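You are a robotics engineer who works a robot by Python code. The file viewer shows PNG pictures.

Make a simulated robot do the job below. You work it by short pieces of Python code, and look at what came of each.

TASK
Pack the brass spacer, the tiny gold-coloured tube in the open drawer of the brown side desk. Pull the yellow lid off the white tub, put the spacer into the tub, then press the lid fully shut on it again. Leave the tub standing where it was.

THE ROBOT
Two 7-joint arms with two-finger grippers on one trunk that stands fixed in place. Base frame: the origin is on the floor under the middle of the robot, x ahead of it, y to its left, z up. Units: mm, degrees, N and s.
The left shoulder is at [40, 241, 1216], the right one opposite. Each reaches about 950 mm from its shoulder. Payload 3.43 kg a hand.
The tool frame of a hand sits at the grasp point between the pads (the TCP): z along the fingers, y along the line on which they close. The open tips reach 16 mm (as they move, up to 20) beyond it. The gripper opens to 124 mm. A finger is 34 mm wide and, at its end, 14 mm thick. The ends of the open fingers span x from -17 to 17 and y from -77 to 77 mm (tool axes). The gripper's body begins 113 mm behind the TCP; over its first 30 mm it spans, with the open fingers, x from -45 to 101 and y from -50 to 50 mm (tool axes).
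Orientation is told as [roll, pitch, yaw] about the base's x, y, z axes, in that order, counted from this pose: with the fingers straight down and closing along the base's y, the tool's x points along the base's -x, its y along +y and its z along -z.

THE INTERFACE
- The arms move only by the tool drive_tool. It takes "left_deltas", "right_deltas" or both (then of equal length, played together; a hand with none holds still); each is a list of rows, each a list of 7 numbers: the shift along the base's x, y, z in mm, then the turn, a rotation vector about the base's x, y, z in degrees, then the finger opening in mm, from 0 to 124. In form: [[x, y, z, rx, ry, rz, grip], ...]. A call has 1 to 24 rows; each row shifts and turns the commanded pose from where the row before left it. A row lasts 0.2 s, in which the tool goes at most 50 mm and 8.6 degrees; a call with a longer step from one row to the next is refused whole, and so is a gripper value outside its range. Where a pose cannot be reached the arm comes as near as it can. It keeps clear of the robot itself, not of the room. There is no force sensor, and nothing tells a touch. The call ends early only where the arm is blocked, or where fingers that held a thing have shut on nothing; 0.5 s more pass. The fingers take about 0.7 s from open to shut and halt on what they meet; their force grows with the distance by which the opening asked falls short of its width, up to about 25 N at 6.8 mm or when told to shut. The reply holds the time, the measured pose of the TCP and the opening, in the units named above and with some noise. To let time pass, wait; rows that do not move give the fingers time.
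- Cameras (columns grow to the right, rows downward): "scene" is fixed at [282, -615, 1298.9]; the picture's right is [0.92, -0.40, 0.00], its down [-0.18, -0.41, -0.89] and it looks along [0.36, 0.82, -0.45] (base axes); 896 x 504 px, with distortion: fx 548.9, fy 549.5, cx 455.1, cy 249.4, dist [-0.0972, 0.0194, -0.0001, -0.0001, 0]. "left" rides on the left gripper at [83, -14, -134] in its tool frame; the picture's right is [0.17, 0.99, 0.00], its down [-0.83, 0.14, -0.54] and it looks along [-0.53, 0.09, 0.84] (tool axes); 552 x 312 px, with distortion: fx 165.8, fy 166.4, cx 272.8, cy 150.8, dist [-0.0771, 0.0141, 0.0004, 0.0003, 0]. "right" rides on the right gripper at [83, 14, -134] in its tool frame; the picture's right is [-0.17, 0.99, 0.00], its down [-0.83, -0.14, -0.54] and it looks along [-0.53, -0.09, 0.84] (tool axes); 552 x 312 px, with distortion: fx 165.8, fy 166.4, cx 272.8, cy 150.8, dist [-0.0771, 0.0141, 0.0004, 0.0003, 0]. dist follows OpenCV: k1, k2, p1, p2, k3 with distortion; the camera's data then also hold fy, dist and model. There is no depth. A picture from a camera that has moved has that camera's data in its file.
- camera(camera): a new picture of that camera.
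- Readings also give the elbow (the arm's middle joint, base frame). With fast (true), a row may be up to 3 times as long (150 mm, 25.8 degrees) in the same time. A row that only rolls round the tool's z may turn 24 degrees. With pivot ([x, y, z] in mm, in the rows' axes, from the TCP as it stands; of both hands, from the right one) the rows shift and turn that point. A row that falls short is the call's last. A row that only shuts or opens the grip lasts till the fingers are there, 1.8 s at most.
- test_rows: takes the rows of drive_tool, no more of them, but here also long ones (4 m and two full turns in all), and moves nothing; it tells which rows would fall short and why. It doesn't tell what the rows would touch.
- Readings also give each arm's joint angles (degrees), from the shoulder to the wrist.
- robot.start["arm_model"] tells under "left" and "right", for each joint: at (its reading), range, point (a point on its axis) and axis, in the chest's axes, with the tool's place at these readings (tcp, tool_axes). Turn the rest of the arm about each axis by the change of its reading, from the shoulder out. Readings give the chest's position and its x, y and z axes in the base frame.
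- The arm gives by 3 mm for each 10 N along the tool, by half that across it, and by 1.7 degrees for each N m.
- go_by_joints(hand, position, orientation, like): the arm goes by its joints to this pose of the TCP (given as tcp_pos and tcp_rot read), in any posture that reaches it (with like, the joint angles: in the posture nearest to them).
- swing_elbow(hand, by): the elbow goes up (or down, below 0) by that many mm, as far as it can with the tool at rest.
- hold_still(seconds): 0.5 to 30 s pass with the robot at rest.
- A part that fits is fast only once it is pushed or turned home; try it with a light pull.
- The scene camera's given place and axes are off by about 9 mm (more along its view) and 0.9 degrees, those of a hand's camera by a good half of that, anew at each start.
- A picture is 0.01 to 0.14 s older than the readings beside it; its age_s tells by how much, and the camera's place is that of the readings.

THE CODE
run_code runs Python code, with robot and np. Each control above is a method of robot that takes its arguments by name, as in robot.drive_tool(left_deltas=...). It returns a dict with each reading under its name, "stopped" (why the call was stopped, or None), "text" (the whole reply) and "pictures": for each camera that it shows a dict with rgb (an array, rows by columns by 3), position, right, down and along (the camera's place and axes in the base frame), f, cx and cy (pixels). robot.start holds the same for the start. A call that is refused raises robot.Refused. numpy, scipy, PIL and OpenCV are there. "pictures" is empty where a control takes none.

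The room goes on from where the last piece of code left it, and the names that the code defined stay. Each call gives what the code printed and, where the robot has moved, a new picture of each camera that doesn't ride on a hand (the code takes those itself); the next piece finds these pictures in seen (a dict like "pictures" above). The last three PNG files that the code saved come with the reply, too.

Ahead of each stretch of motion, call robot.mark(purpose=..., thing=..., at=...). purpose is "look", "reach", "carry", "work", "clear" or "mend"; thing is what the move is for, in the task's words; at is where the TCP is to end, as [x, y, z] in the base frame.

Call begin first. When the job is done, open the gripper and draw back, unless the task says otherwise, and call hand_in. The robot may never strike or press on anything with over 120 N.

Request:
begin()

```text
The code runs in /workdir/runs/start0.
time_s: 0.0
left_tcp_pos: [486.9, 341.6, 1091.3]
left_tcp_rot: [0.0, 0.0, 6.8]
left_grip_width: 124.0
left_joint angles: [107.6, 61.7, -93.3, 105.3, 144.4, -123.7, 94.1]
left_elbow: [230.8, 547.4, 1274.6]
right_tcp_pos: [327.3, -94.5, 1175.7]
right_tcp_rot: [0.2, 0.1, 6.6]
right_grip_width: 124.2
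right_joint angles: [112.9, 34.0, -76.3, 124.5, -102.0, 123.9, -134.1]
right_elbow: [333.4, -423.2, 1342.8]
chest position: [-0.8, -1.0, 1215.5]
chest axes: [[1.0, 0.0, 0.0], [0.0, 1.0, 0.0], [0.0, 0.0, 1.0]]
at 0 s; pictures: scene
```

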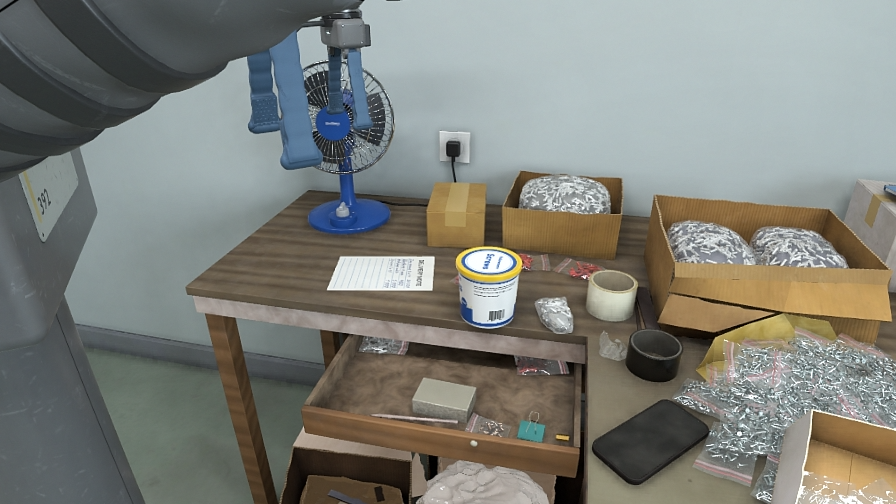

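```python
from PIL import Image
import cv2
print(robot.start.keys())
print(robot.start['text'])
print(robot.start['arm_model'])
P={}
for c in ['scene','left','right']:
    r=robot.camera(camera=c)
    p=r['pictures'][c]; P[c]=p
    print({k:v for k,v in p.items() if k!='rgb'})
def save(p,name,box=None,s=2):
    im=Image.fromarray(p['rgb'] if isinstance(p,dict) else p)
    if box: im=im.crop(box)
    im=im.resize((int(im.width*s),int(im.height*s)),Image.BICUBIC)
    im.save(name)
save(P['scene'],'s.png',(400,220,660,490),4)
save(P['left'],'l.png',None,2.5)
save(P['right'],'r.png',None,2.5)
```

```text
dict_keys(['stopped', 'text', 'time_s', 'left_tcp_pos', 'left_tcp_rot', 'left_grip_width', 'left_joint angles', 'left_elbow', 'right_tcp_pos', 'right_tcp_rot', 'right_grip_width', 'right_joint angles', 'right_elbow', 'chest position', 'chest axes', 'pictures', 'arm_model'])
time_s: 0.0
left_tcp_pos: [486.9, 341.6, 1091.3]
left_tcp_rot: [0.0, 0.0, 6.8]
left_grip_width: 124.0
left_joint angles: [107.6, 61.7, -93.3, 105.3, 144.4, -123.7, 94.1]
left_elbow: [230.8, 547.4, 1274.6]
right_tcp_pos: [327.3, -94.5, 1175.7]
right_tcp_rot: [0.2, 0.1, 6.6]
right_grip_width: 124.2
right_joint angles: [112.9, 34.0, -76.3, 124.5, -102.0, 123.9, -134.1]
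right_elbow: [333.4, -423.2, 1342.8]
chest position: [-0.8, -1.0, 1215.5]
chest axes: [[1.0, 0.0, 0.0], [0.0, 1.0, 0.0], [0.0, 0.0, 1.0]]
{'left': {'at': [107.62, 61.72, -93.27, 105.25, 144.4, -123.7, 94.07], 'range': [[-66.0, 170.0], [-23.0, 147.0], [-147.0, 147.0], [2.0, 144.0], [-164.0, 164.0], [-164.0, 164.0], [-172.0, 172.0]], 'point': [[40.0, 168.3, 0.0], [40.0, 241.2, 0.0], [89.6, 338.0, 15.8], [232.1, 549.0, 59.1], [328.0, 498.4, 82.9], [487.8, 342.7, 120.6], [487.8, 342.7, 65.6]], 'axis': [[0.0, -1.0, 0.0], [-0.3027, 0.0, 0.9531], [-0.4516, -0.8806, -0.1434], [0.2542, 0.0271, -0.9668], [-0.7063, 0.6881, -0.1665], [-0.8653, -0.0404, 0.4996], [-0.0006, 0.0002, 1.0]], 'slides': [False, False, False, False, False, False, False], 'tcp': [487.9, 342.7, -124.4], 'tool_axes': [[-0.9931, -0.1175, -0.0006], [-0.1175, 0.9931, -0.0003], [0.0006, -0.0002, -1.0]]}, 'right': {'at': [112.89, 33.95, -76.34, 124.54, -102.04, 123.89, -134.07], 'range': [[-66.0, 170.0], [-23.0, 147.0], [-147.0, 147.0], [2.0, 144.0], [-164.0, 164.0], [-164.0, 164.0], [-172.0, 172.0]], 'point': [[40.0, -168.4, 0.0], [40.0, -241.3, 0.0], [124.0, -302.6, 35.4], [332.7, -420.6, 131.5], [349.2, -316.3, 165.6], [327.2, -94.5, 204.1], [327.2, -94.3, 149.1]], 'axis': [[0.0, -1.0, 0.0], [0.3889, 0.0, -0.9213], [0.7642, -0.5585, 0.3226], [-0.4994, -0.1959, 0.8439], [-0.0971, 0.9806, 0.1702], [-0.6874, 0.5285, -0.4982], [-0.0012, 0.0022, -1.0]], 'slides': [False, False, False, False, False, False, False], 'tcp': [327.0, -93.9, -40.9], 'tool_axes': [[-0.9935, -0.1141, 0.0009], [-0.1141, 0.9935, 0.0023], [-0.0012, 0.0022, -1.0]]}}
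{'position': array([ 282. , -615. , 1298.9]), 'right': array([ 0.9156, -0.4021,  0.    ]), 'down': array([-0.1819, -0.4141, -0.8919]), 'along': array([ 0.3587,  0.8166, -0.4523]), 'f': 548.9, 'cx': 455.1, 'cy': 249.4, 'fy': 549.5, 'dist': array([-0.0972,  0.0194, -0.0001, -0.0001,  0.    ]), 'model': 'radial', 'age_s': 0.099}
{'position': array([ 406.4,  318.5, 1227. ]), 'right': array([-2.805e-01,  9.599e-01,  6.000e-04]), 'down': array([0.808 , 0.2358, 0.5399]), 'along': array([ 0.518 ,  0.1519, -0.8418]), 'f': 165.8, 'cx': 272.8, 'cy': 150.8, 'fy': 166.4, 'dist': array([-0.0771,  0.0141,  0.0004,  0.0003,  0.    ]), 'model': 'radial', 'age_s': 0.045}
{'position': array([ 242.8,  -89.2, 1309.7]), 'right': array([0.0513, 0.9986, 0.0019]), 'down': array([ 0.8421, -0.0443,  0.5375]), 'along': array([ 0.5369, -0.0259, -0.8433]), 'f': 165.8, 'cx': 272.8, 'cy': 150.8, 'fy': 166.4, 'dist': array([-0.0771,  0.0141,  0.0004,  0.0003,  0.    ]), 'model': 'radial', 'age_s': 0.027}
at 0 s; pictures: s.png, l.png, r.png
```

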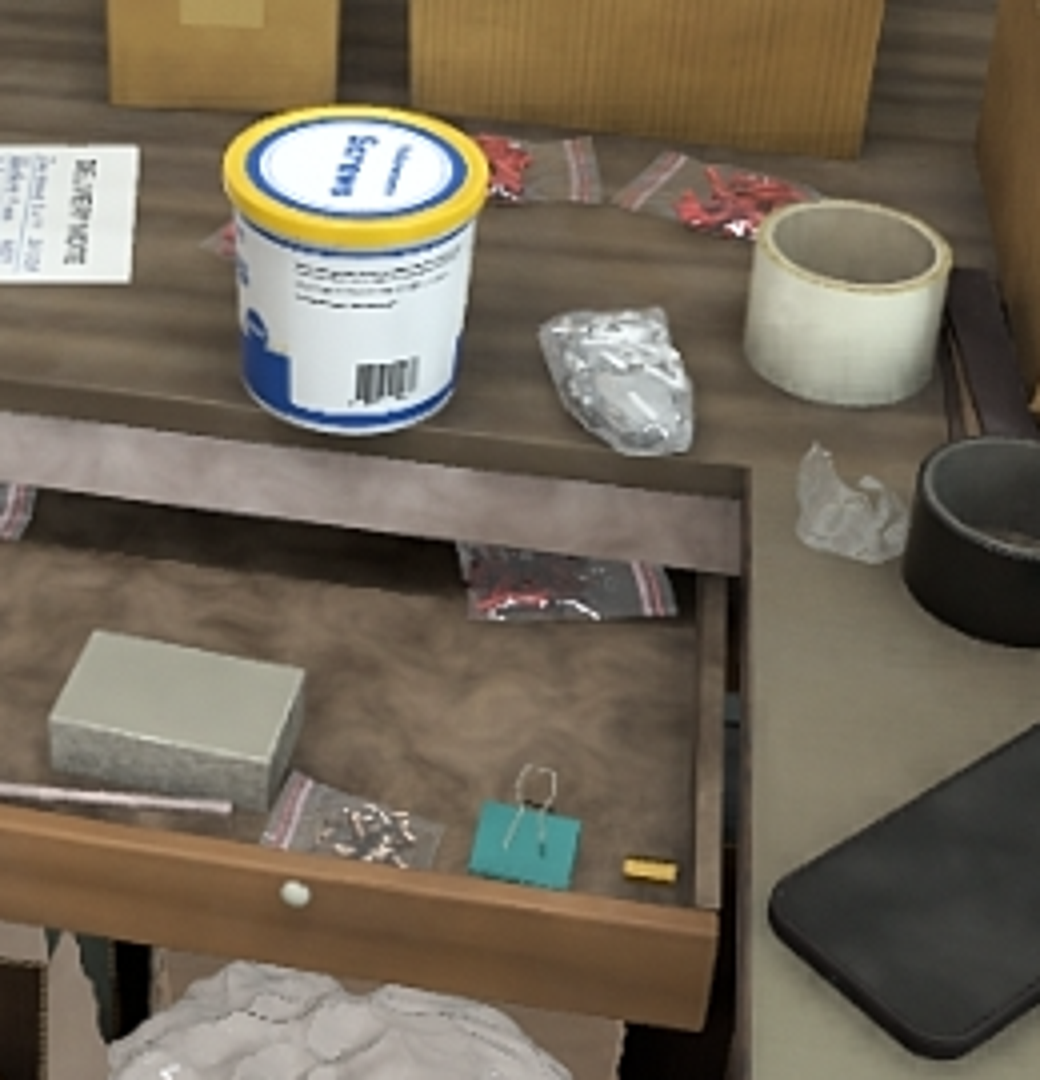

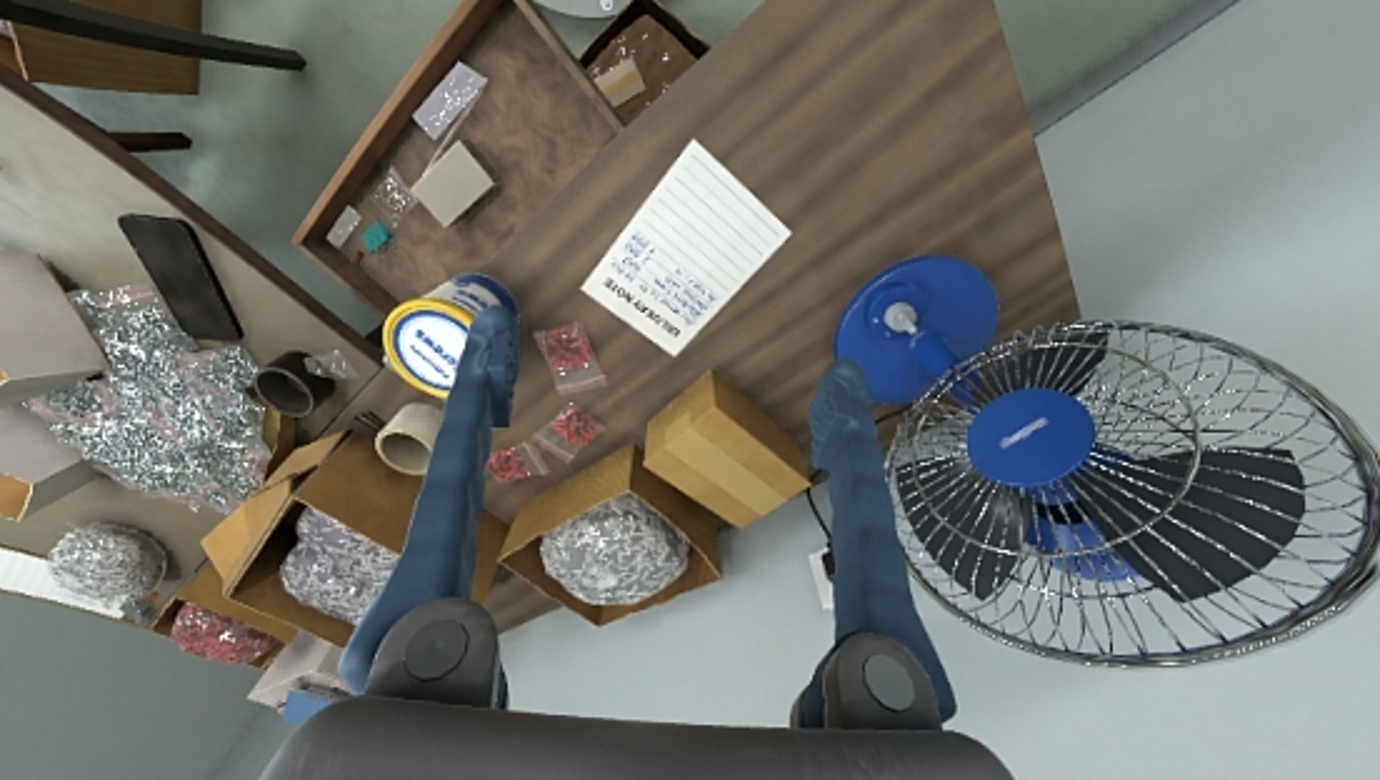

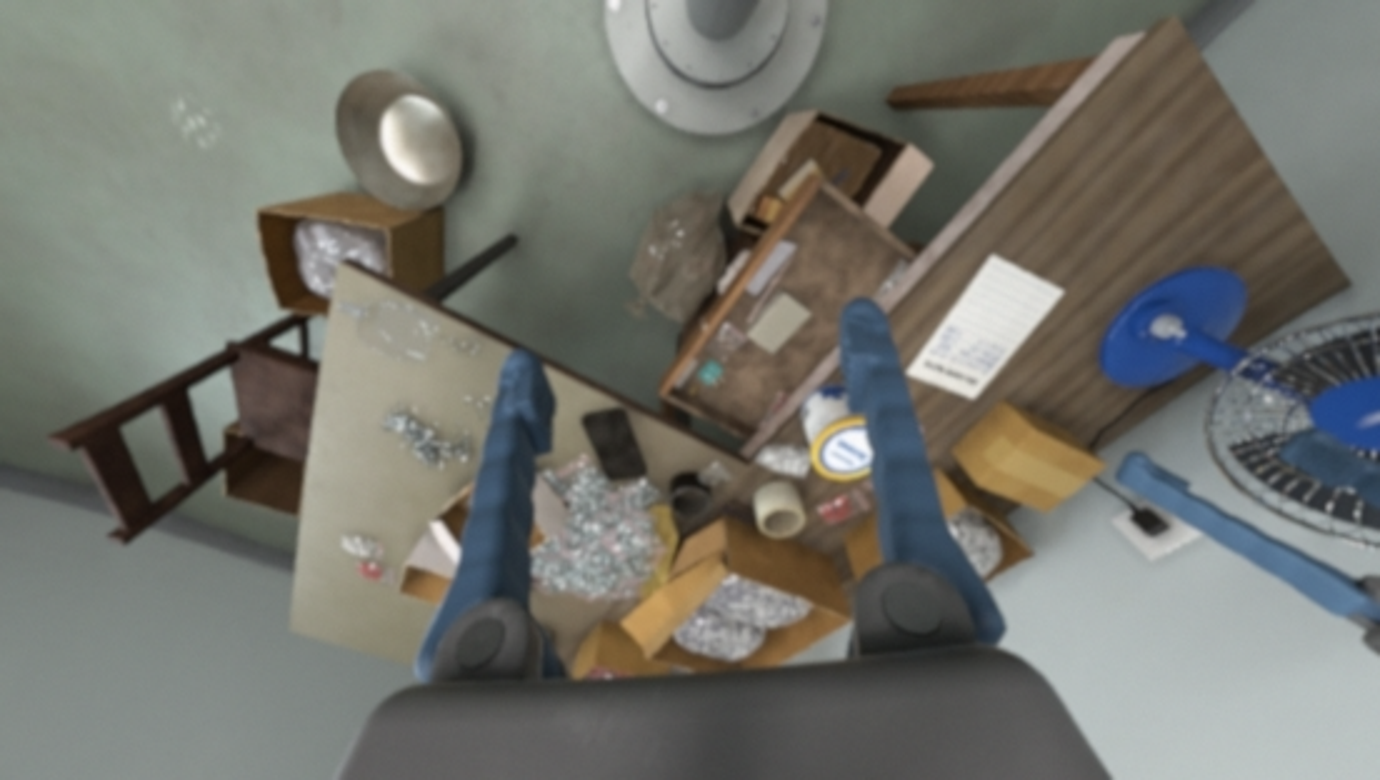

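```python
from PIL import ImageDraw
def K_(p): return np.array([[p['f'],0,p['cx']],[0,p['fy'],p['cy']],[0,0,1.]])
def Rc(p): return np.array([p['right'],p['down'],p['along']])
def ray(p,uv):
    x=cv2.undistortPointsIter(np.array([[uv]],float),K_(p),np.array(p['dist']),None,None,(3,100,1e-9))[0,0]
    d=Rc(p).T@np.array([x[0],x[1],1.]); return np.array(p['position']),d/np.linalg.norm(d)
def proj(p,X):
    X=np.atleast_2d(np.array(X,float)); c=(X-p['position'])@Rc(p).T
    uv,_=cv2.projectPoints(c,np.zeros(3),np.zeros(3),K_(p),np.array(p['dist'])); return uv[:,0]
def onz(p,uv,z):
    o,d=ray(p,uv); return o+d*(z-o[2])/d[2]
def tri(obs):
    A=np.zeros((3,3));b=np.zeros(3);rs=[]
    for p,uv in obs:
        o,d=ray(p,uv);M=np.eye(3)-np.outer(d,d);A+=M;b+=M@o;rs.append((o,d))
    X=np.linalg.solve(A,b)
    return X.round(1),[round(float(np.linalg.norm(np.cross(X-o,d))),1) for o,d in rs]
def zoom(p,name,box,s=6,step=10,pts=None,gain=1):
    a=p['rgb']
    if gain!=1: a=np.clip(a.astype(float)*gain,0,255).astype(np.uint8)
    im=Image.fromarray(a).crop(box); im=im.resize((int(im.width*s),int(im.height*s)),Image.BICUBIC)
    d=ImageDraw.Draw(im)
    for u in range((box[0]//step+1)*step,box[2],step):
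        x=(u-box[0]+.5)*s; d.line([(x,0),(x,8)],fill=(255,0,0)); d.text((x+2,8),str(u),fill=(255,0,0))
    for v in range((box[1]//step+1)*step,box[3],step):
        y=(v-box[1]+.5)*s; d.line([(0,y),(8,y)],fill=(255,0,0)); d.text((10,y-5),str(v),fill=(255,0,0))
    if pts is not None:
        for u,v in pts:
            x=(u-box[0]+.5)*s;y=(v-box[1]+.5)*s; d.ellipse([x-1.5,y-1.5,x+1.5,y+1.5],fill=(255,0,255))
    im.save(name)
zoom(P['left'],'l.png',(105,0,325,180),6)
zoom(P['right'],'r.png',(250,50,440,220),6)
zoom(P['scene'],'s.png',(290,230,650,490),4,20)
```

```text
at 0 s; pictures: l.png, r.png, s.png
```

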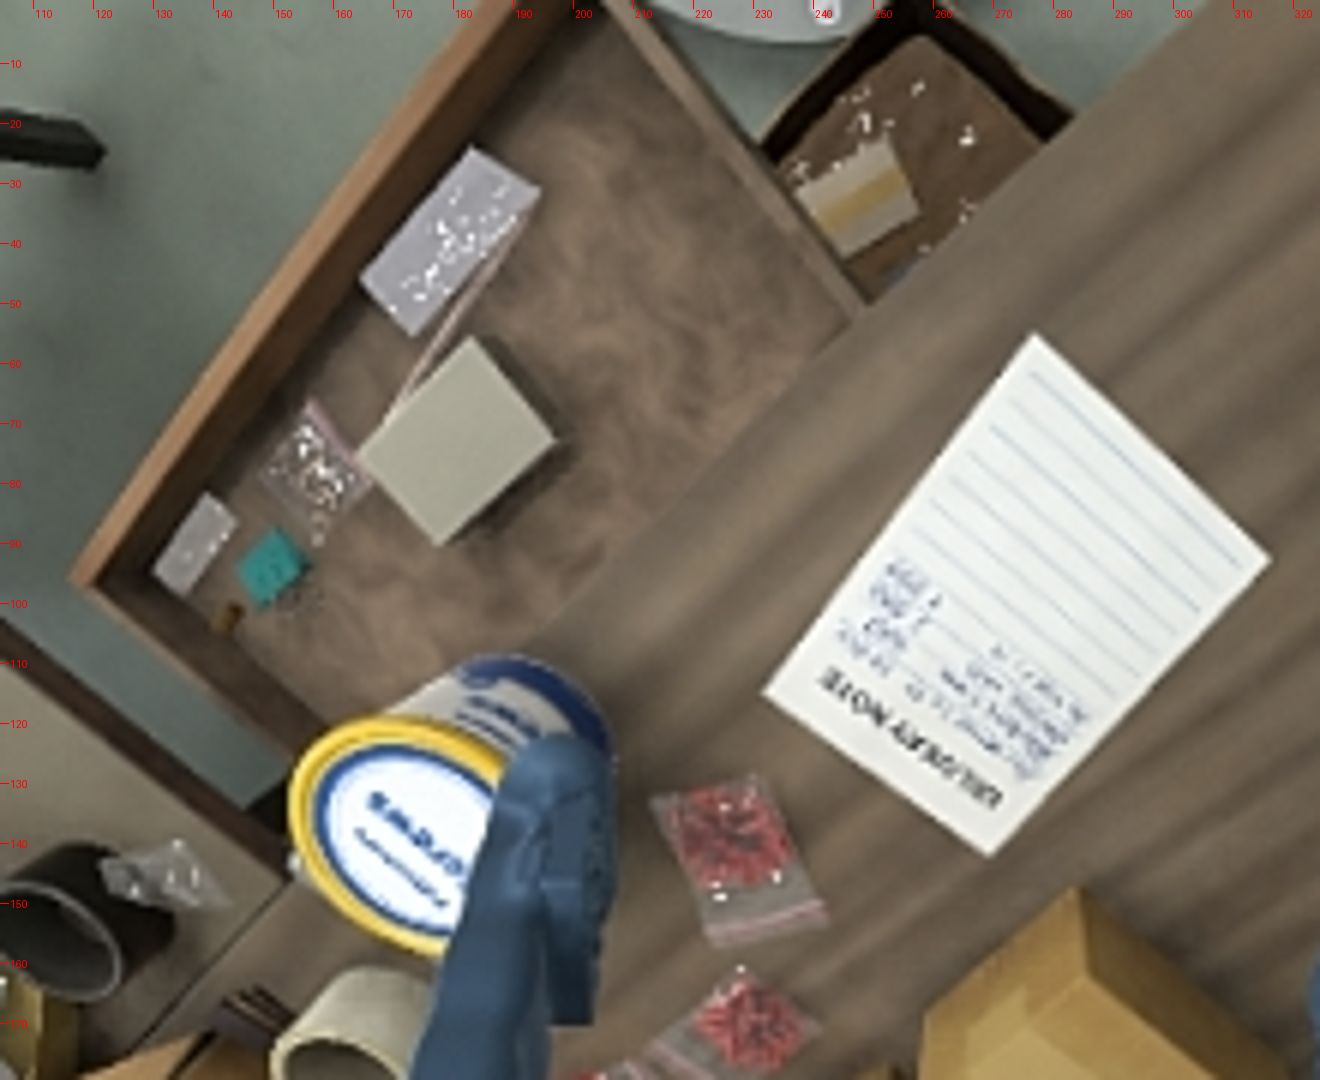

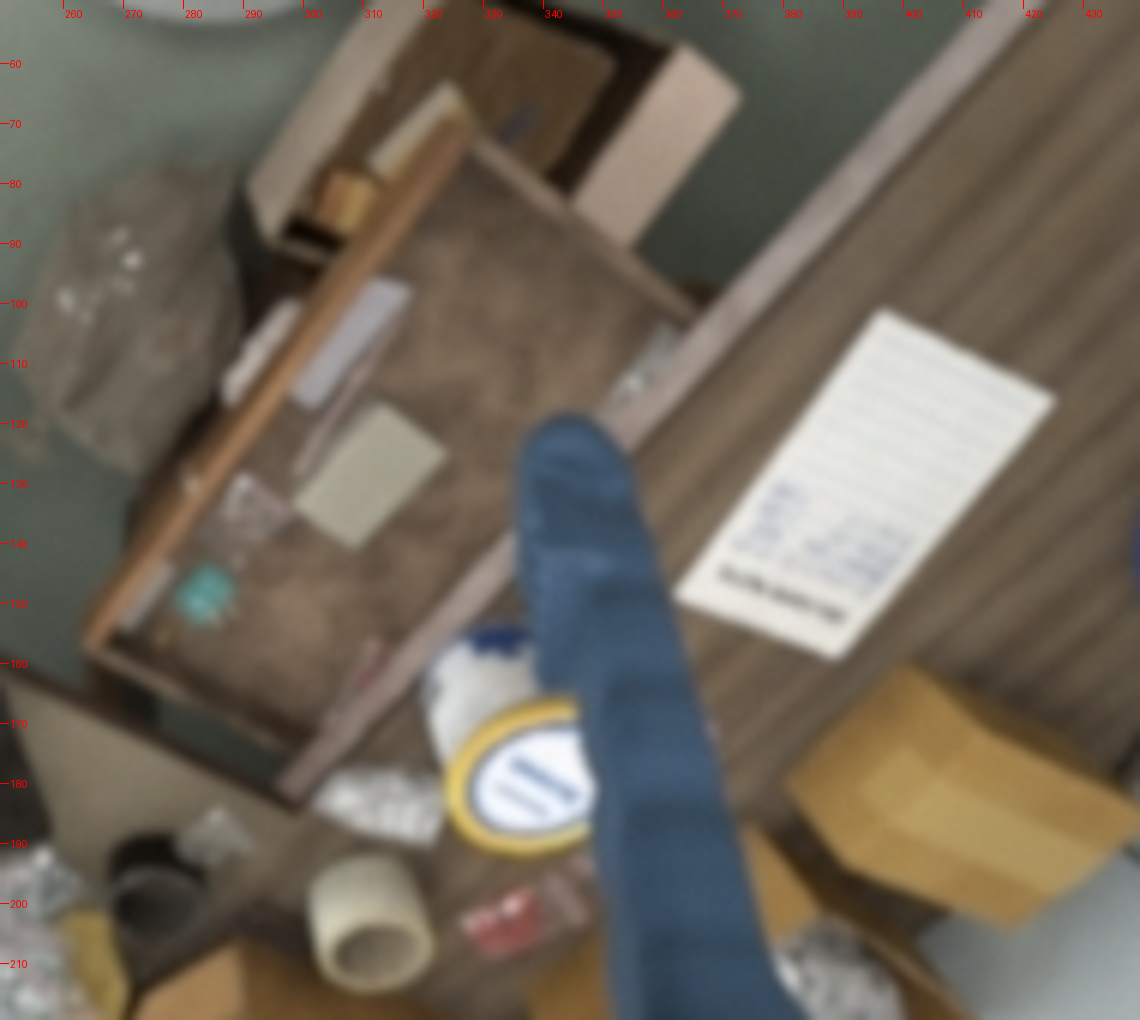

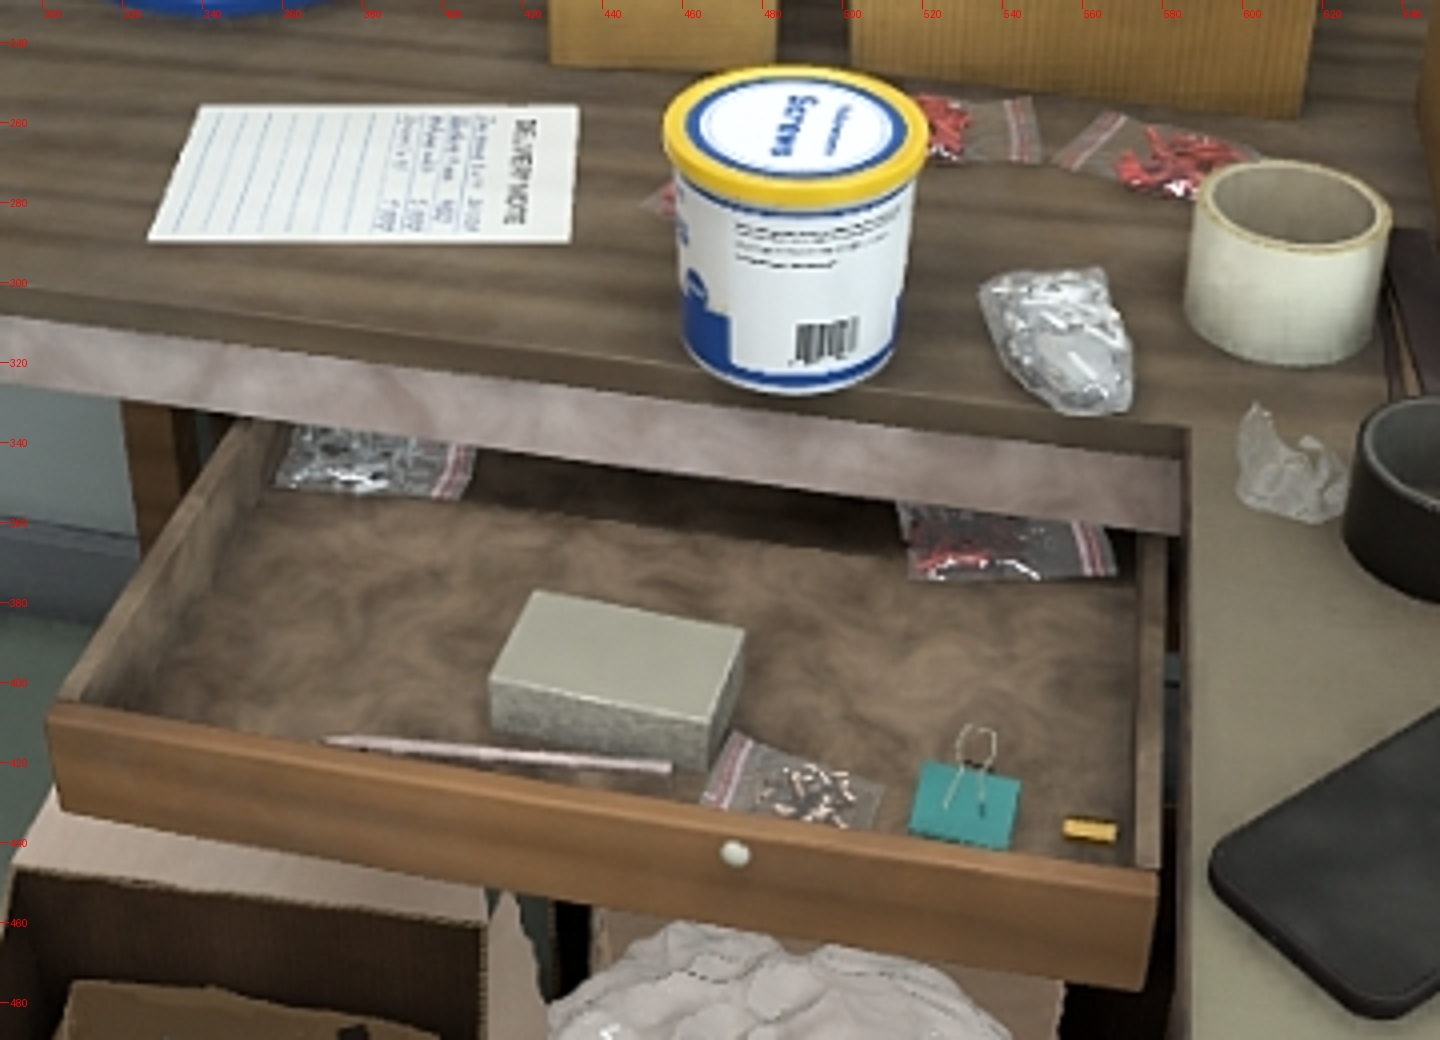

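```python
def Z(box,s): return lambda x,y:(box[0]+x/s-.5,box[1]+y/s-.5)
zl=Z((105,0),6);zr=Z((250,50),6);zs=Z((290,230),4)
C={'p_nn':(zs(148,240),zl(1034,333),zr(882,308)),
'p_fn':(zs(200,105),zl(1271,558),zr(1057,400)),
'p_fh':(zs(579,107),zl(989,857),zr(838,661)),
'p_nh':(zs(570,242),zl(762,692),zr(674,595)),
'b_fl':(zs(536,591),zl(558,440),zr(447,455)),
'b_fr':(zs(745,629),zl(439,545),zr(354,550)),
'b_nr':(zs(707,722),zl(357,455),zr(293,500)),
'b_nl':(zs(489,678),zl(471,336),zr(378,400)),
'spacer':(zs(1090,829),zl(229,618),zr(163,637)),
'clip':(zs(965,803),zl(273,567),zr(205,592)),
'dr_fr':(zs(1157,877),zl(70,580),zr(82,647)),
'lid':(zs(796,128),zl(415,835),zr(540,783))}
for k,v in C.items():
    o=list(zip([P['scene'],P['left'],P['right']],v))
    print(k,tri(o),tri(o[:2]),tri(o[1:]))
```

```text
p_nn (array([419.5, 336.3, 743. ]), [3.5, 2.7, 5.7]) (array([421. , 333.6, 741.4]), [0.6, 0.6]) (array([417.3, 334.5, 751.9]), [3.0, 3.0])
p_fn (array([478.9, 473.6, 741.6]), [3.8, 3.0, 6.3]) (array([479.7, 471.6, 738.4]), [0.3, 0.3]) (array([475.2, 466.8, 756.2]), [2.3, 2.3])
p_fh (array([672.9, 388.7, 742.9]), [5.9, 4.1, 7.5]) (array([674. , 385.8, 739.2]), [2.9, 2.9]) (array([663.5, 383. , 761.2]), [1.4, 1.4])
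p_nh (array([611.6, 251.3, 744.7]), [4.2, 3.9, 6.5]) (array([612.9, 247.7, 742.6]), [1.5, 1.5]) (array([605.5, 250.4, 757.8]), [2.4, 2.4])
b_fl (array([538.4, 109.6, 659.7]), [4.1, 3.3, 6.0]) (array([538.3, 105.7, 658. ]), [1.1, 1.1]) (array([534.9, 111.5, 672.9]), [1.2, 1.2])
b_fr (array([611.5,  47.5, 661.6]), [4.1, 3.4, 5.9]) (array([611.3,  43.4, 660.3]), [1.1, 1.1]) (array([606.4,  50.5, 674.6]), [0.9, 0.9])
b_nr (array([572. ,   1.8, 660.2]), [2.8, 4.1, 5.4]) (array([572.9,  -1.8, 660.3]), [1.6, 1.6]) (array([568.5,   4.7, 669.8]), [3.3, 3.3])
b_nl (array([498. ,  60.5, 660.2]), [1.5, 2.4, 3.4]) (array([498.8,  58.5, 660.3]), [0.7, 0.7]) (array([496.5,  61.6, 665.2]), [2.3, 2.3])
spacer (array([698.5, -96.2, 638.3]), [3.1, 2.8, 3.9]) (array([698.1, -98.9, 638.1]), [1.8, 1.8]) (array([694.4, -92.5, 647.3]), [1.0, 1.0])
clip (array([657.8, -63.2, 639.7]), [3.4, 3.8, 5.7]) (array([657.9, -67.2, 639.7]), [1.2, 1.2]) (array([651.9, -58.5, 652. ]), [1.9, 1.9])
dr_fr (array([ 679.5, -159.2,  678.9]), [2.3, 3.0, 4.4]) (array([ 679.8, -162.3,  679.7]), [0.5, 0.5]) (array([ 674.4, -154.6,  687.2]), [2.0, 2.0])
lid (array([670.7, 130.5, 855.6]), [5.2, 3.6, 6.8]) (array([671.4, 125.7, 853.2]), [1.4, 1.4]) (array([662.9, 132.5, 866.8]), [0.4, 0.4])
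at 0 s; pictures: none, as the robot has not moved
```

```python
from scipy.spatial.transform import Rotation as Rot, Slerp
from scipy.optimize import least_squares
S=P['scene']
for n,uv in dict(deskL=(187,288),deskM=zs(700,390),deskR=zs(1188,428),tblEdge=zs(1192,1030),bagL=zs(980,290),bagF=zs(1080,415),tubbotF=zs(790,394),tubbotL=zs(682,335),tubbotR=zs(897,335),tape=zs(1280,310),box=zs(660,66),fan=(349,215),phone=zs(1212,870)).items():
    print(n,onz(S,uv,741).round())
for n,uv in dict(L=zs(663,130),R=zs(929,130),far=zs(797,65),near=zs(795,192)).items(): print(n,onz(S,uv,853).round(1))
for n,uv in dict(wall_in_near=zs(1135,865),wall_in_far=zs(1140,535),wall_out=zs(1158,865),front_in=zs(60,701)).items(): print(n,onz(S,uv,679).round(1))
print('spacer ends',onz(S,zs(1063,827),637).round(1),onz(S,zs(1117,832),637).round(1))
R0=np.diag([-1.,1,-1])
def Rof(rpy): return Rot.from_euler('xyz',rpy,degrees=True)
def Rtool(rpy): return Rof(rpy).as_matrix()@R0
def state():
    return robot.camera(camera='scene')
st=robot.start
def longrow(p0,r0,p1,r1,g):
    return list(np.array(p1,float)-p0)+list((Rof(r1)*Rof(r0).inv()).as_rotvec(degrees=True))+[g]
tub=np.array([671,128,790.])
for yaw in (30,40,50):
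  for pit in (-55,-65,-75):
    rr=[0,pit,yaw]; d=Rtool(rr)[:,2]
    rows=[longrow(st['right_tcp_pos'],st['right_tcp_rot'],tub-130*d,rr,124),list(130*d)+[0,0,0,124]]
    lrows=[longrow(st['left_tcp_pos'],st['left_tcp_rot'],[671,128,930],[0,0,yaw],124),[0,0,-82,0,0,0,124]]
    t=robot.test_rows(right_deltas=[[float(x) for x in r] for r in rows],left_deltas=[[float(x) for x in r] for r in lrows])
    print(yaw,pit,t['text'])
```

```text
deskL [161. 452. 741.]
deskM [618. 109. 741.]
deskR [798.  -2. 741.]
tblEdge [ 614. -264.  741.]
bagL [774. 130. 741.]
bagF [761.  25. 741.]
tubbotF [653.  91. 741.]
tubbotL [629. 152. 741.]
tubbotR [719. 113. 741.]
tape [894.  57. 741.]
box [730. 408. 741.]
fan [553. 681. 741.]
phone [ 658. -212.  741.]
L [616.6 146.2 853. ]
R [721.4 100.1 853. ]
far [697.6 178.8 853. ]
near [644.4  75.5 853. ]
wall_in_near [ 675.6 -153.6  679. ]
wall_in_far [788.2   7.8 679. ]
wall_out [ 683.4 -157.2  679. ]
front_in [327.   93.7 679. ]
spacer ends [687.3 -93.2 637. ] [ 705.7 -104.6  637. ]
30 -55 right hand would fall short: row 1, 2 (row 1: joint 5 at its end (1 is at the shoulder); short by 83.0 mm and 12.0 degrees; another posture of the arm reaches the last pose)
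30 -65 right hand would fall short: row 1, 2 (row 1: joint 5 at its end (1 is at the shoulder); short by 144.0 mm and 22.0 degrees; another posture of the arm reaches the last pose)
30 -75 right hand would fall short: row 1, 2 (row 1: joint 5 at its end (1 is at the shoulder); short by 190.0 mm and 33.0 degrees; another posture of the arm reaches the last pose)
40 -55 right hand would fall short: row 1, 2 (row 1: joint 5 at its end (1 is at the shoulder); short by 76.0 mm and 11.0 degrees; another posture of the arm reaches the last pose)
40 -65 right hand would fall short: row 1, 2 (row 1: joint 5 at its end (1 is at the shoulder); short by 144.0 mm and 24.0 degrees; another posture of the arm reaches the last pose)
40 -75 right hand would fall short: row 1, 2 (row 1: joint 5 at its end (1 is at the shoulder); short by 191.0 mm and 34.0 degrees; another posture of the arm reaches the last pose)
50 -55 every row is in reach
50 -65 right hand would fall short: row 1, 2 (row 1: joint 5 at its end (1 is at the shoulder); short by 108.0 mm and 19.0 degrees; another posture of the arm reaches the last pose)
50 -75 right hand would fall short: row 1, 2 (row 1: joint 5 at its end (1 is at the shoulder); short by 177.0 mm and 34.0 degrees; another posture of the arm reaches the last pose)
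at 0 s; pictures: scene
```

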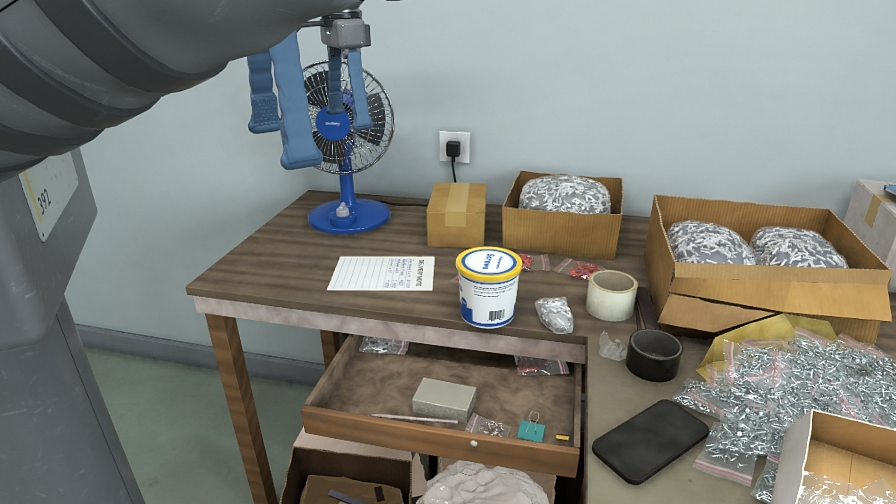

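```python
AM=robot.start['arm_model']; CH=np.array(robot.start['chest position'])
def fk(h,q,pts=False):
    m=AM[h];R=np.eye(3);t=np.zeros(3);J=[]
    for i in range(7):
        p=np.array(m['point'][i]);a=np.array(m['axis'][i]);a=a/np.linalg.norm(a)
        J.append(R@p+t+CH)
        Ri=Rot.from_rotvec(a*np.radians(q[i]-m['at'][i])).as_matrix()
        t=t+R@(p-Ri@p);R=R@Ri
    pos=R@np.array(m['tcp'])+t+CH; Rt=R@np.array(m['tool_axes']).T
    return (pos,Rt,np.array(J)) if pts else (pos,Rt)
def ik(h,pos,rpy,q0,w=0.02):
    Rt=Rtool(rpy);rg=np.array(AM[h]['range'])
    def f(q):
        p,R=fk(h,q); return np.r_[p-pos,5*Rot.from_matrix(R@Rt.T).as_rotvec(degrees=True),w*(q-q0)]
    s=least_squares(f,np.clip(q0,rg[:,0]+.1,rg[:,1]-.1),bounds=(rg[:,0],rg[:,1]),max_nfev=60)
    return s.x,np.linalg.norm(s.fun[:6])
def follow(h,q,p0,r0,p1,r1,n=10):
    sl=Slerp([0,1],Rot.concatenate([Rof(r0),Rof(r1)]))
    for s in np.linspace(0,1,n+1)[1:]:
        q,e=ik(h,np.array(p0)*(1-s)+np.array(p1)*s,sl(s).as_euler('xyz',degrees=True),np.array(q))
    return q,e
for yaw,pit in [(30,-40),(30,-50),(53,-45),(53,-55),(53,-65),(70,-60)]:
    q,e=follow('right',st['right_joint angles'],st['right_tcp_pos'],st['right_tcp_rot'],tub,[0,pit,yaw])
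    print(yaw,pit,q.round(),round(e,1),fk('right',q,True)[2][[3,5]].round().tolist())
q,e=follow('right',st['right_joint angles'],st['right_tcp_pos'],st['right_tcp_rot'],[698,-98,650],[0,0,-35]);print('sp',q.round(),e,fk('right',q,True)[2][[3,5]].round().tolist())
q,e=follow('right',st['right_joint angles'],st['right_tcp_pos'],st['right_tcp_rot'],[671,128,800],[0,0,0]);print('in',q.round(),e,fk('right',q,True)[2][[3,5]].round().tolist())
for yaw in (-37,0,30,53):
    q,e=follow('left',st['left_joint angles'],st['left_tcp_pos'],st['left_tcp_rot'],[671,128,850],[0,0,yaw]);print('L',yaw,q.round(),e,fk('left',q,True)[2][[3,5]].round().tolist())
```

```text
30 -40 [  69.    3.  -97.   65. -153.   52. -140.] 0.0 [[380.0, -229.0, 1078.0], [535.0, 49.0, 978.0]]
30 -50 [  84.   -3. -130.   70. -164.   37.  -89.] 4.4 [[400.0, -202.0, 1157.0], [512.0, 36.0, 951.0]]
53 -45 [  71.    8. -103.   63. -119.   28. -172.] 0.0 [[384.0, -260.0, 1090.0], [567.0, -10.0, 963.0]]
53 -55 [  65.   11.  -98.   66. -133.   18. -160.] 0.0 [[369.0, -282.0, 1058.0], [550.0, -32.0, 930.0]]
53 -65 [  58.   13.  -92.   65. -158.    7. -140.] 0.0 [[348.0, -293.0, 1022.0], [537.0, -49.0, 893.0]]
70 -60 [  80.    1. -138.   51. -123.  -29. -122.] 0.0 [[396.0, -226.0, 1129.0], [598.0, -71.0, 912.0]]
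sp [  63.   -6.  -90.   10. -118.   71. -146.] 35.82579095861784 [[362.0, -172.0, 1054.0], [655.0, -107.0, 907.0]]
in [  74.  -23.  -90.   13. -125.   86. -168.] 38.89463984809407 [[352.0, -70.0, 1128.0], [628.0, 101.0, 1051.0]]
L -37 [  77.   15.  -84.   53.  110. -102.   32.] 0.003995966276521171 [[392.0, 307.0, 1135.0], [671.0, 128.0, 1095.0]]
L 0 [ 79.  15. -90.  53. 113. -98.  68.] 0.0034863004641426274 [[394.0, 308.0, 1147.0], [671.0, 128.0, 1095.0]]
L 30 [ 81.  15. -94.  53. 116. -95.  97.] 0.0031388456224811204 [[396.0, 307.0, 1157.0], [671.0, 128.0, 1095.0]]
L 53 [ 83.  15. -98.  53. 118. -93. 119.] 0.002917789125520112 [[397.0, 306.0, 1165.0], [671.0, 128.0, 1095.0]]
at 0 s; pictures: none, as the robot has not moved
```

```python
def test(h,wps,s=None):
    s=s or st
    p=np.array(s[h+'_tcp_pos']);r=s[h+'_tcp_rot'];rows=[]
    for p1,r1 in wps:
        rows.append([float(x) for x in longrow(p,r,p1,r1,60)]);p=np.array(p1,float);r=r1
    return robot.test_rows(**{h+'_deltas':rows})
for yaw,pit in [(40,-45),(45,-50),(50,-52),(50,-55),(53,-55),(53,-58),(55,-60),(60,-55),(60,-60)]:
    rr=[0,pit,yaw]; d=Rtool(rr)[:,2]
    t=test('right',[(tub-130*d,rr),(tub,rr),(tub-110*d,rr),([670,-90,760],[0,-20,-15]),([700,-98,652],[0,-20,-15]),([650,-30,900],[0,-20,-15]),([645,115,900],[8,-18,0]),([675,130,790],[8,-18,0])])
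    print(yaw,pit,t['text'])
print(t.keys())
for rr in ([0,-15,0],[0,-15,-10],[0,-20,-15],[0,-20,-25],[5,-15,-20],[5,-20,-30],[8,-15,-30],[10,-12,-30],[0,-25,-30],[0,-30,-32]):
    print(rr,test('right',[([670,-90,760],rr),([700,-98,652],rr)])['text'])
zoom(P['scene'],'s.png',(230,0,400,180),6,20)
```

```text
40 -45 every row is in reach
45 -50 every row is in reach
50 -52 every row is in reach
50 -55 every row is in reach
53 -55 every row is in reach
53 -58 every row is in reach
55 -60 every row is in reach
60 -55 every row is in reach
60 -60 every row is in reach
dict_keys(['stopped', 'text', 'every row is in reach', 'pictures'])
[0, -15, 0] every row is in reach
[0, -15, -10] every row is in reach
[0, -20, -15] every row is in reach
[0, -20, -25] every row is in reach
[5, -15, -20] every row is in reach
[5, -20, -30] every row is in reach
[8, -15, -30] every row is in reach
[10, -12, -30] every row is in reach
[0, -25, -30] every row is in reach
[0, -30, -32] every row is in reach
at 0 s; pictures: scene, s.png
```

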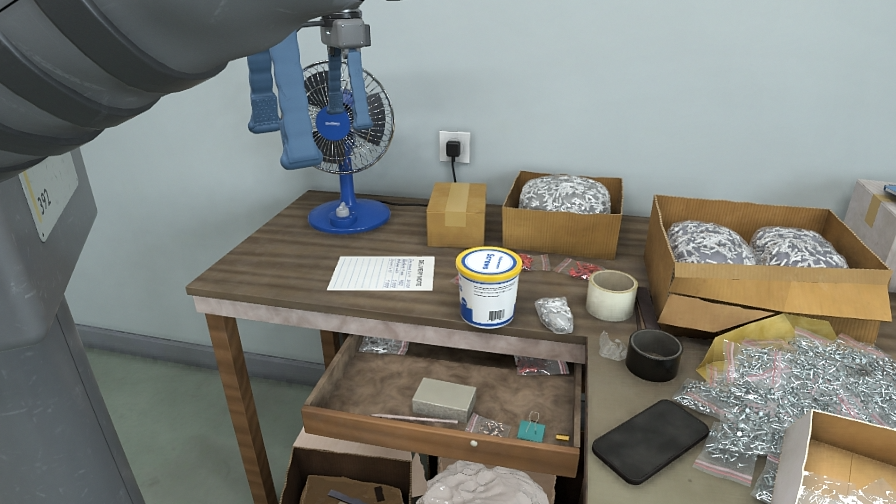

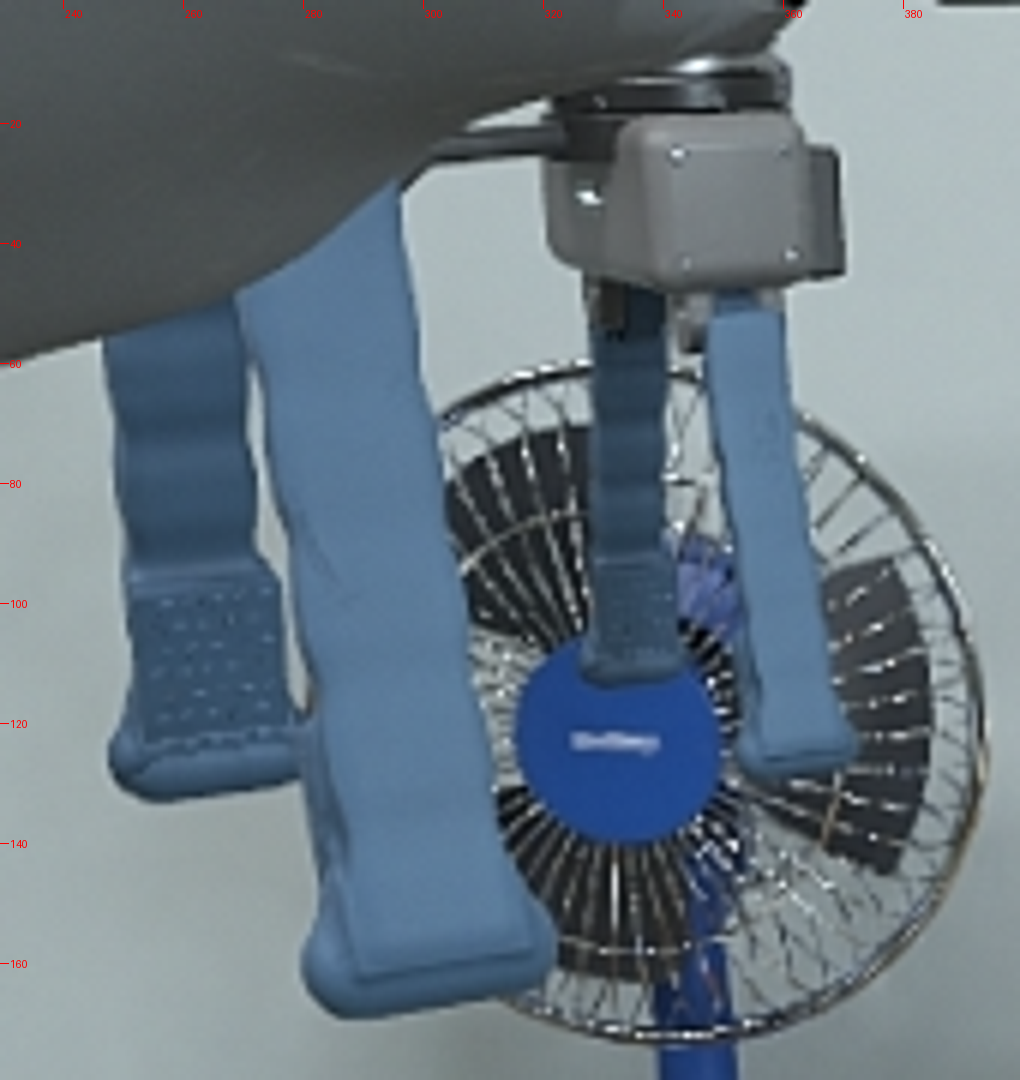

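```python
from scipy.interpolate import PchipInterpolator
cmd={h:[np.array(st[h+'_tcp_pos'],float),Rof(st[h+'_tcp_rot']),124.] for h in ('left','right')}
def path(h,wps,n,grip=None,gspan=(0,1)):
    p0,r0,g0=cmd[h]
    ps=np.array([p0]+[np.array(w[0],float) for w in wps]); rs=[r0]
    for w in wps: rs.append(rs[-1] if w[1] is None else Rof(w[1]))
    L=np.r_[0,np.cumsum([max(np.linalg.norm(ps[i+1]-ps[i]),5.8*np.degrees((rs[i+1]*rs[i].inv()).magnitude()),1e-3) for i in range(len(wps))])];L/=L[-1]
    t=np.arange(1,n+1)/n; s=0.35*t+0.65*(3*t**2-2*t**3); s=np.clip(s,0,1)
    pp=PchipInterpolator(L,ps)(s); rr=Slerp(L,Rot.concatenate(rs))(s)
    g1=g0 if grip is None else grip
    rows=[];p,r=p0,r0
    for i in range(n):
        a=np.clip((t[i]-gspan[0])/max(gspan[1]-gspan[0],1e-6),0,1)
        rows.append([float(x) for x in np.r_[pp[i]-p,(rr[i]*r.inv()).as_rotvec(degrees=True),g0+(g1-g0)*a]]);p,r=pp[i],rr[i]
    return rows,[p,r,g1]
last=st
def show(r):
    print('t',r['time_s'],'stopped',r['stopped'])
    for h in ('left','right'): print(h,r[h+'_tcp_pos'],r[h+'_tcp_rot'],r[h+'_grip_width'],r[h+'_joint angles'],'cmd',cmd[h][0].round(1))
def move(n,left=None,right=None,lg=None,rg=None,gspan=(0,1),dry=False):
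    global last
    kw={};new={}
    for h,w,g in (('left',left,lg),('right',right,rg)):
        if w is None and g is None: continue
        if w is None: w=[(cmd[h][0],None)]
        kw[h+'_deltas'],new[h]=path(h,w,n,g,gspan)
    t=robot.test_rows(**kw)
    if dry or 'every row is in reach' not in t['text']:
        print('TEST',t['text'],{k:(np.linalg.norm(np.array(v)[:,:3],axis=1).max().round(1),np.linalg.norm(np.array(v)[:,3:6],axis=1).max().round(1)) for k,v in kw.items()})
        if not dry: raise RuntimeError('not moved')
        return
    r=robot.drive_tool(**kw); cmd.update(new); last=r; show(r)
    if r['stopped']: print(r['text']); raise RuntimeError('stopped')
    return r
H=[dict(P,st=st)]
def snap():
    d={}
    for c in ('scene','left','right'):
        r=robot.camera(camera=c); d[c]=r['pictures'][c]; d[c]['st']=r
    d['st']=r; H.append(d); return d
print('bag',[onz(P['right'],zr(*a),755).round() for a in [(315,800),(445,790),(435,845),(400,765)]])
RR=[0,-55,50]; dR=Rtool(RR)[:,2]
pre=np.array([671,128,782])-130*dR
robot.mark(purpose='reach',thing='white tub and its yellow lid',at=[671,128,848])
move(16,left=[([671,128,920],[0,0,50])],right=[(pre,RR)])
D=snap(); save(D['left'],'l.png',None,2.5); save(D['right'],'r.png',None,2.5)
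```

```text
bag [array([775.,  18., 755.]), array([771., 116., 755.]), array([829., 115., 755.]), array([744.,  79., 755.])]
t 3.8 stopped None
left [672.3, 128.0, 920.8] [0.0, -0.2, 49.9] 124.0 [89.4, 16.7, -98.6, 57.0, 124.6, -99.0, 120.5] cmd [671. 128. 920.]
right [603.5, 48.6, 856.1] [-0.1, -55.0, 50.1] 124.2 [65.0, 30.6, -92.5, 98.4, -157.9, 34.8, -145.5] cmd [602.5  46.4 856.6]
at 4 s; pictures: scene, l.png, r.png
```

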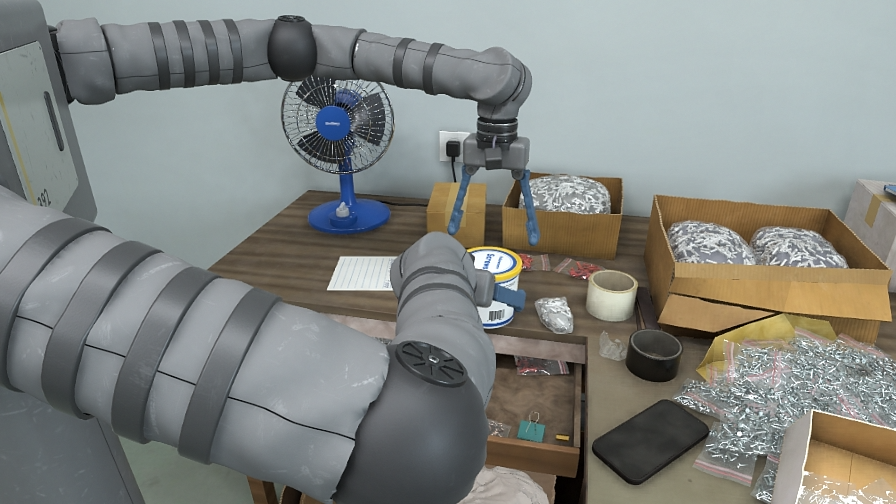

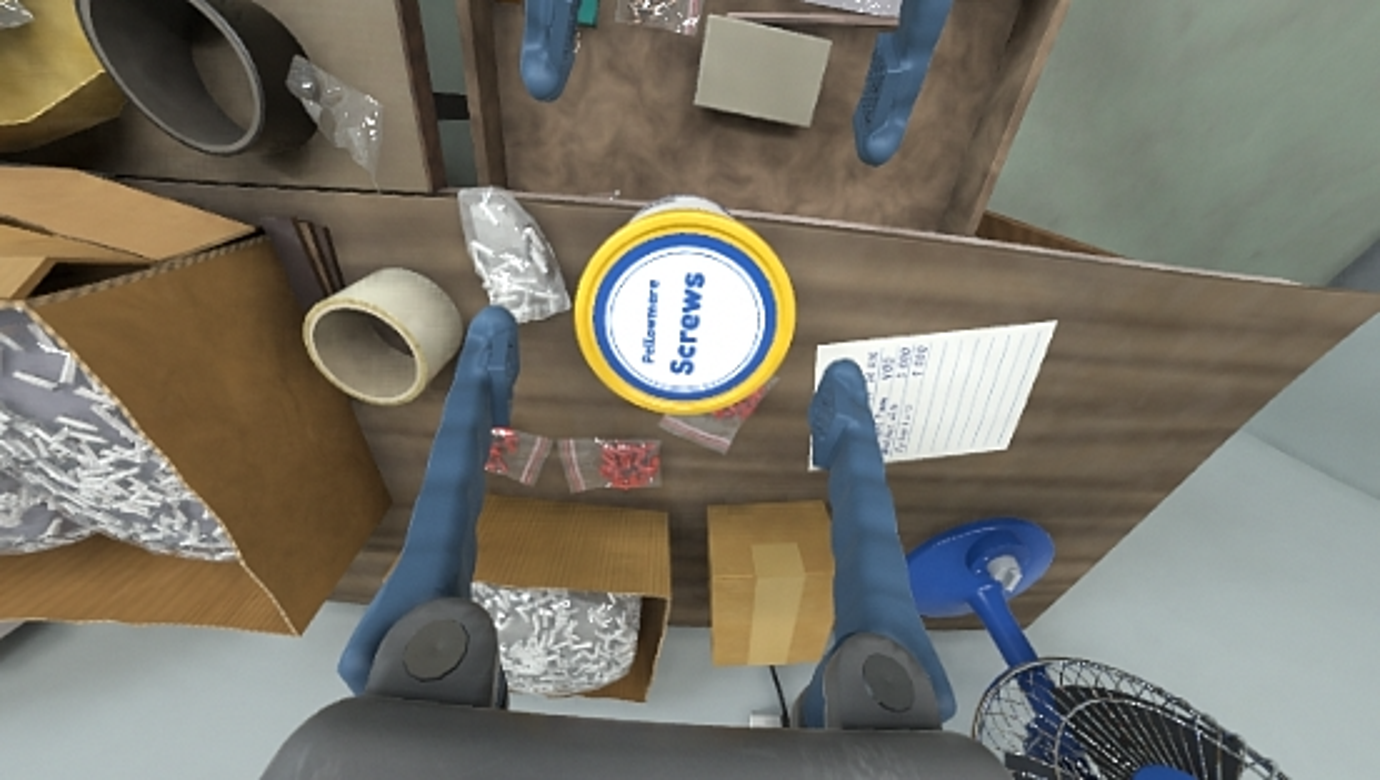

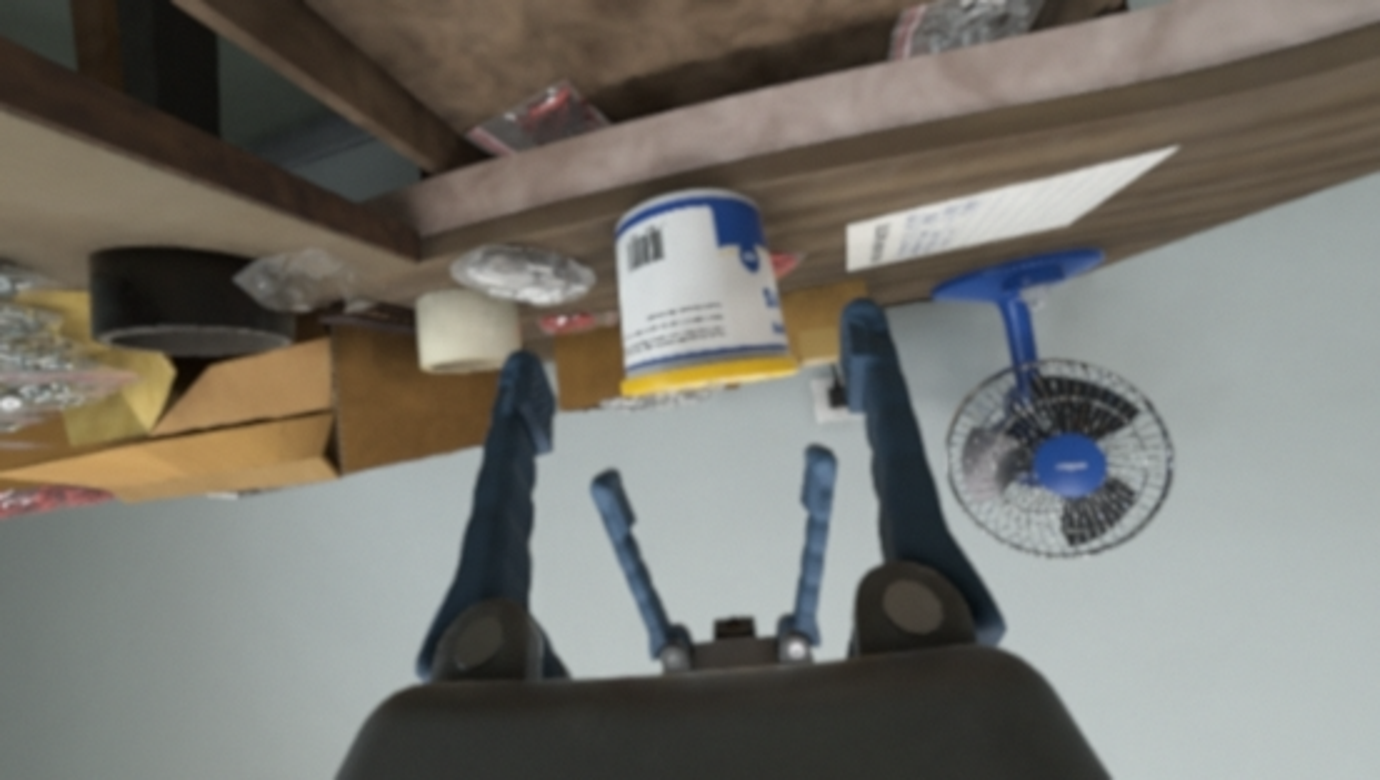

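```python
D1=D
zoom(D['left'],'l.png',(170,0,390,200),6)
zoom(D['right'],'r.png',(180,60,380,280),6)
zoom(D['scene'],'s.png',(430,120,570,340),6)
for c in D: 
    if c!='st': print(c,D[c]['st']['left_tcp_pos'],D[c]['st']['left_tcp_rot'],D[c]['st']['right_tcp_pos'],D[c]['st']['right_tcp_rot'])
```

```text
Traceback (most recent call last):
  File "code8", line 7, in <module>
    if c!='st': print(c,D[c]['st']['left_tcp_pos'],D[c]['st']['left_tcp_rot'],D[c]['st']['right_tcp_pos'],D[c]['st']['right_tcp_rot'])
                        ~~~~~~~~~~^^^^^^^^^^^^^^^^
KeyError: 'left_tcp_pos'
at 4 s; pictures: l.png, r.png, s.png
```

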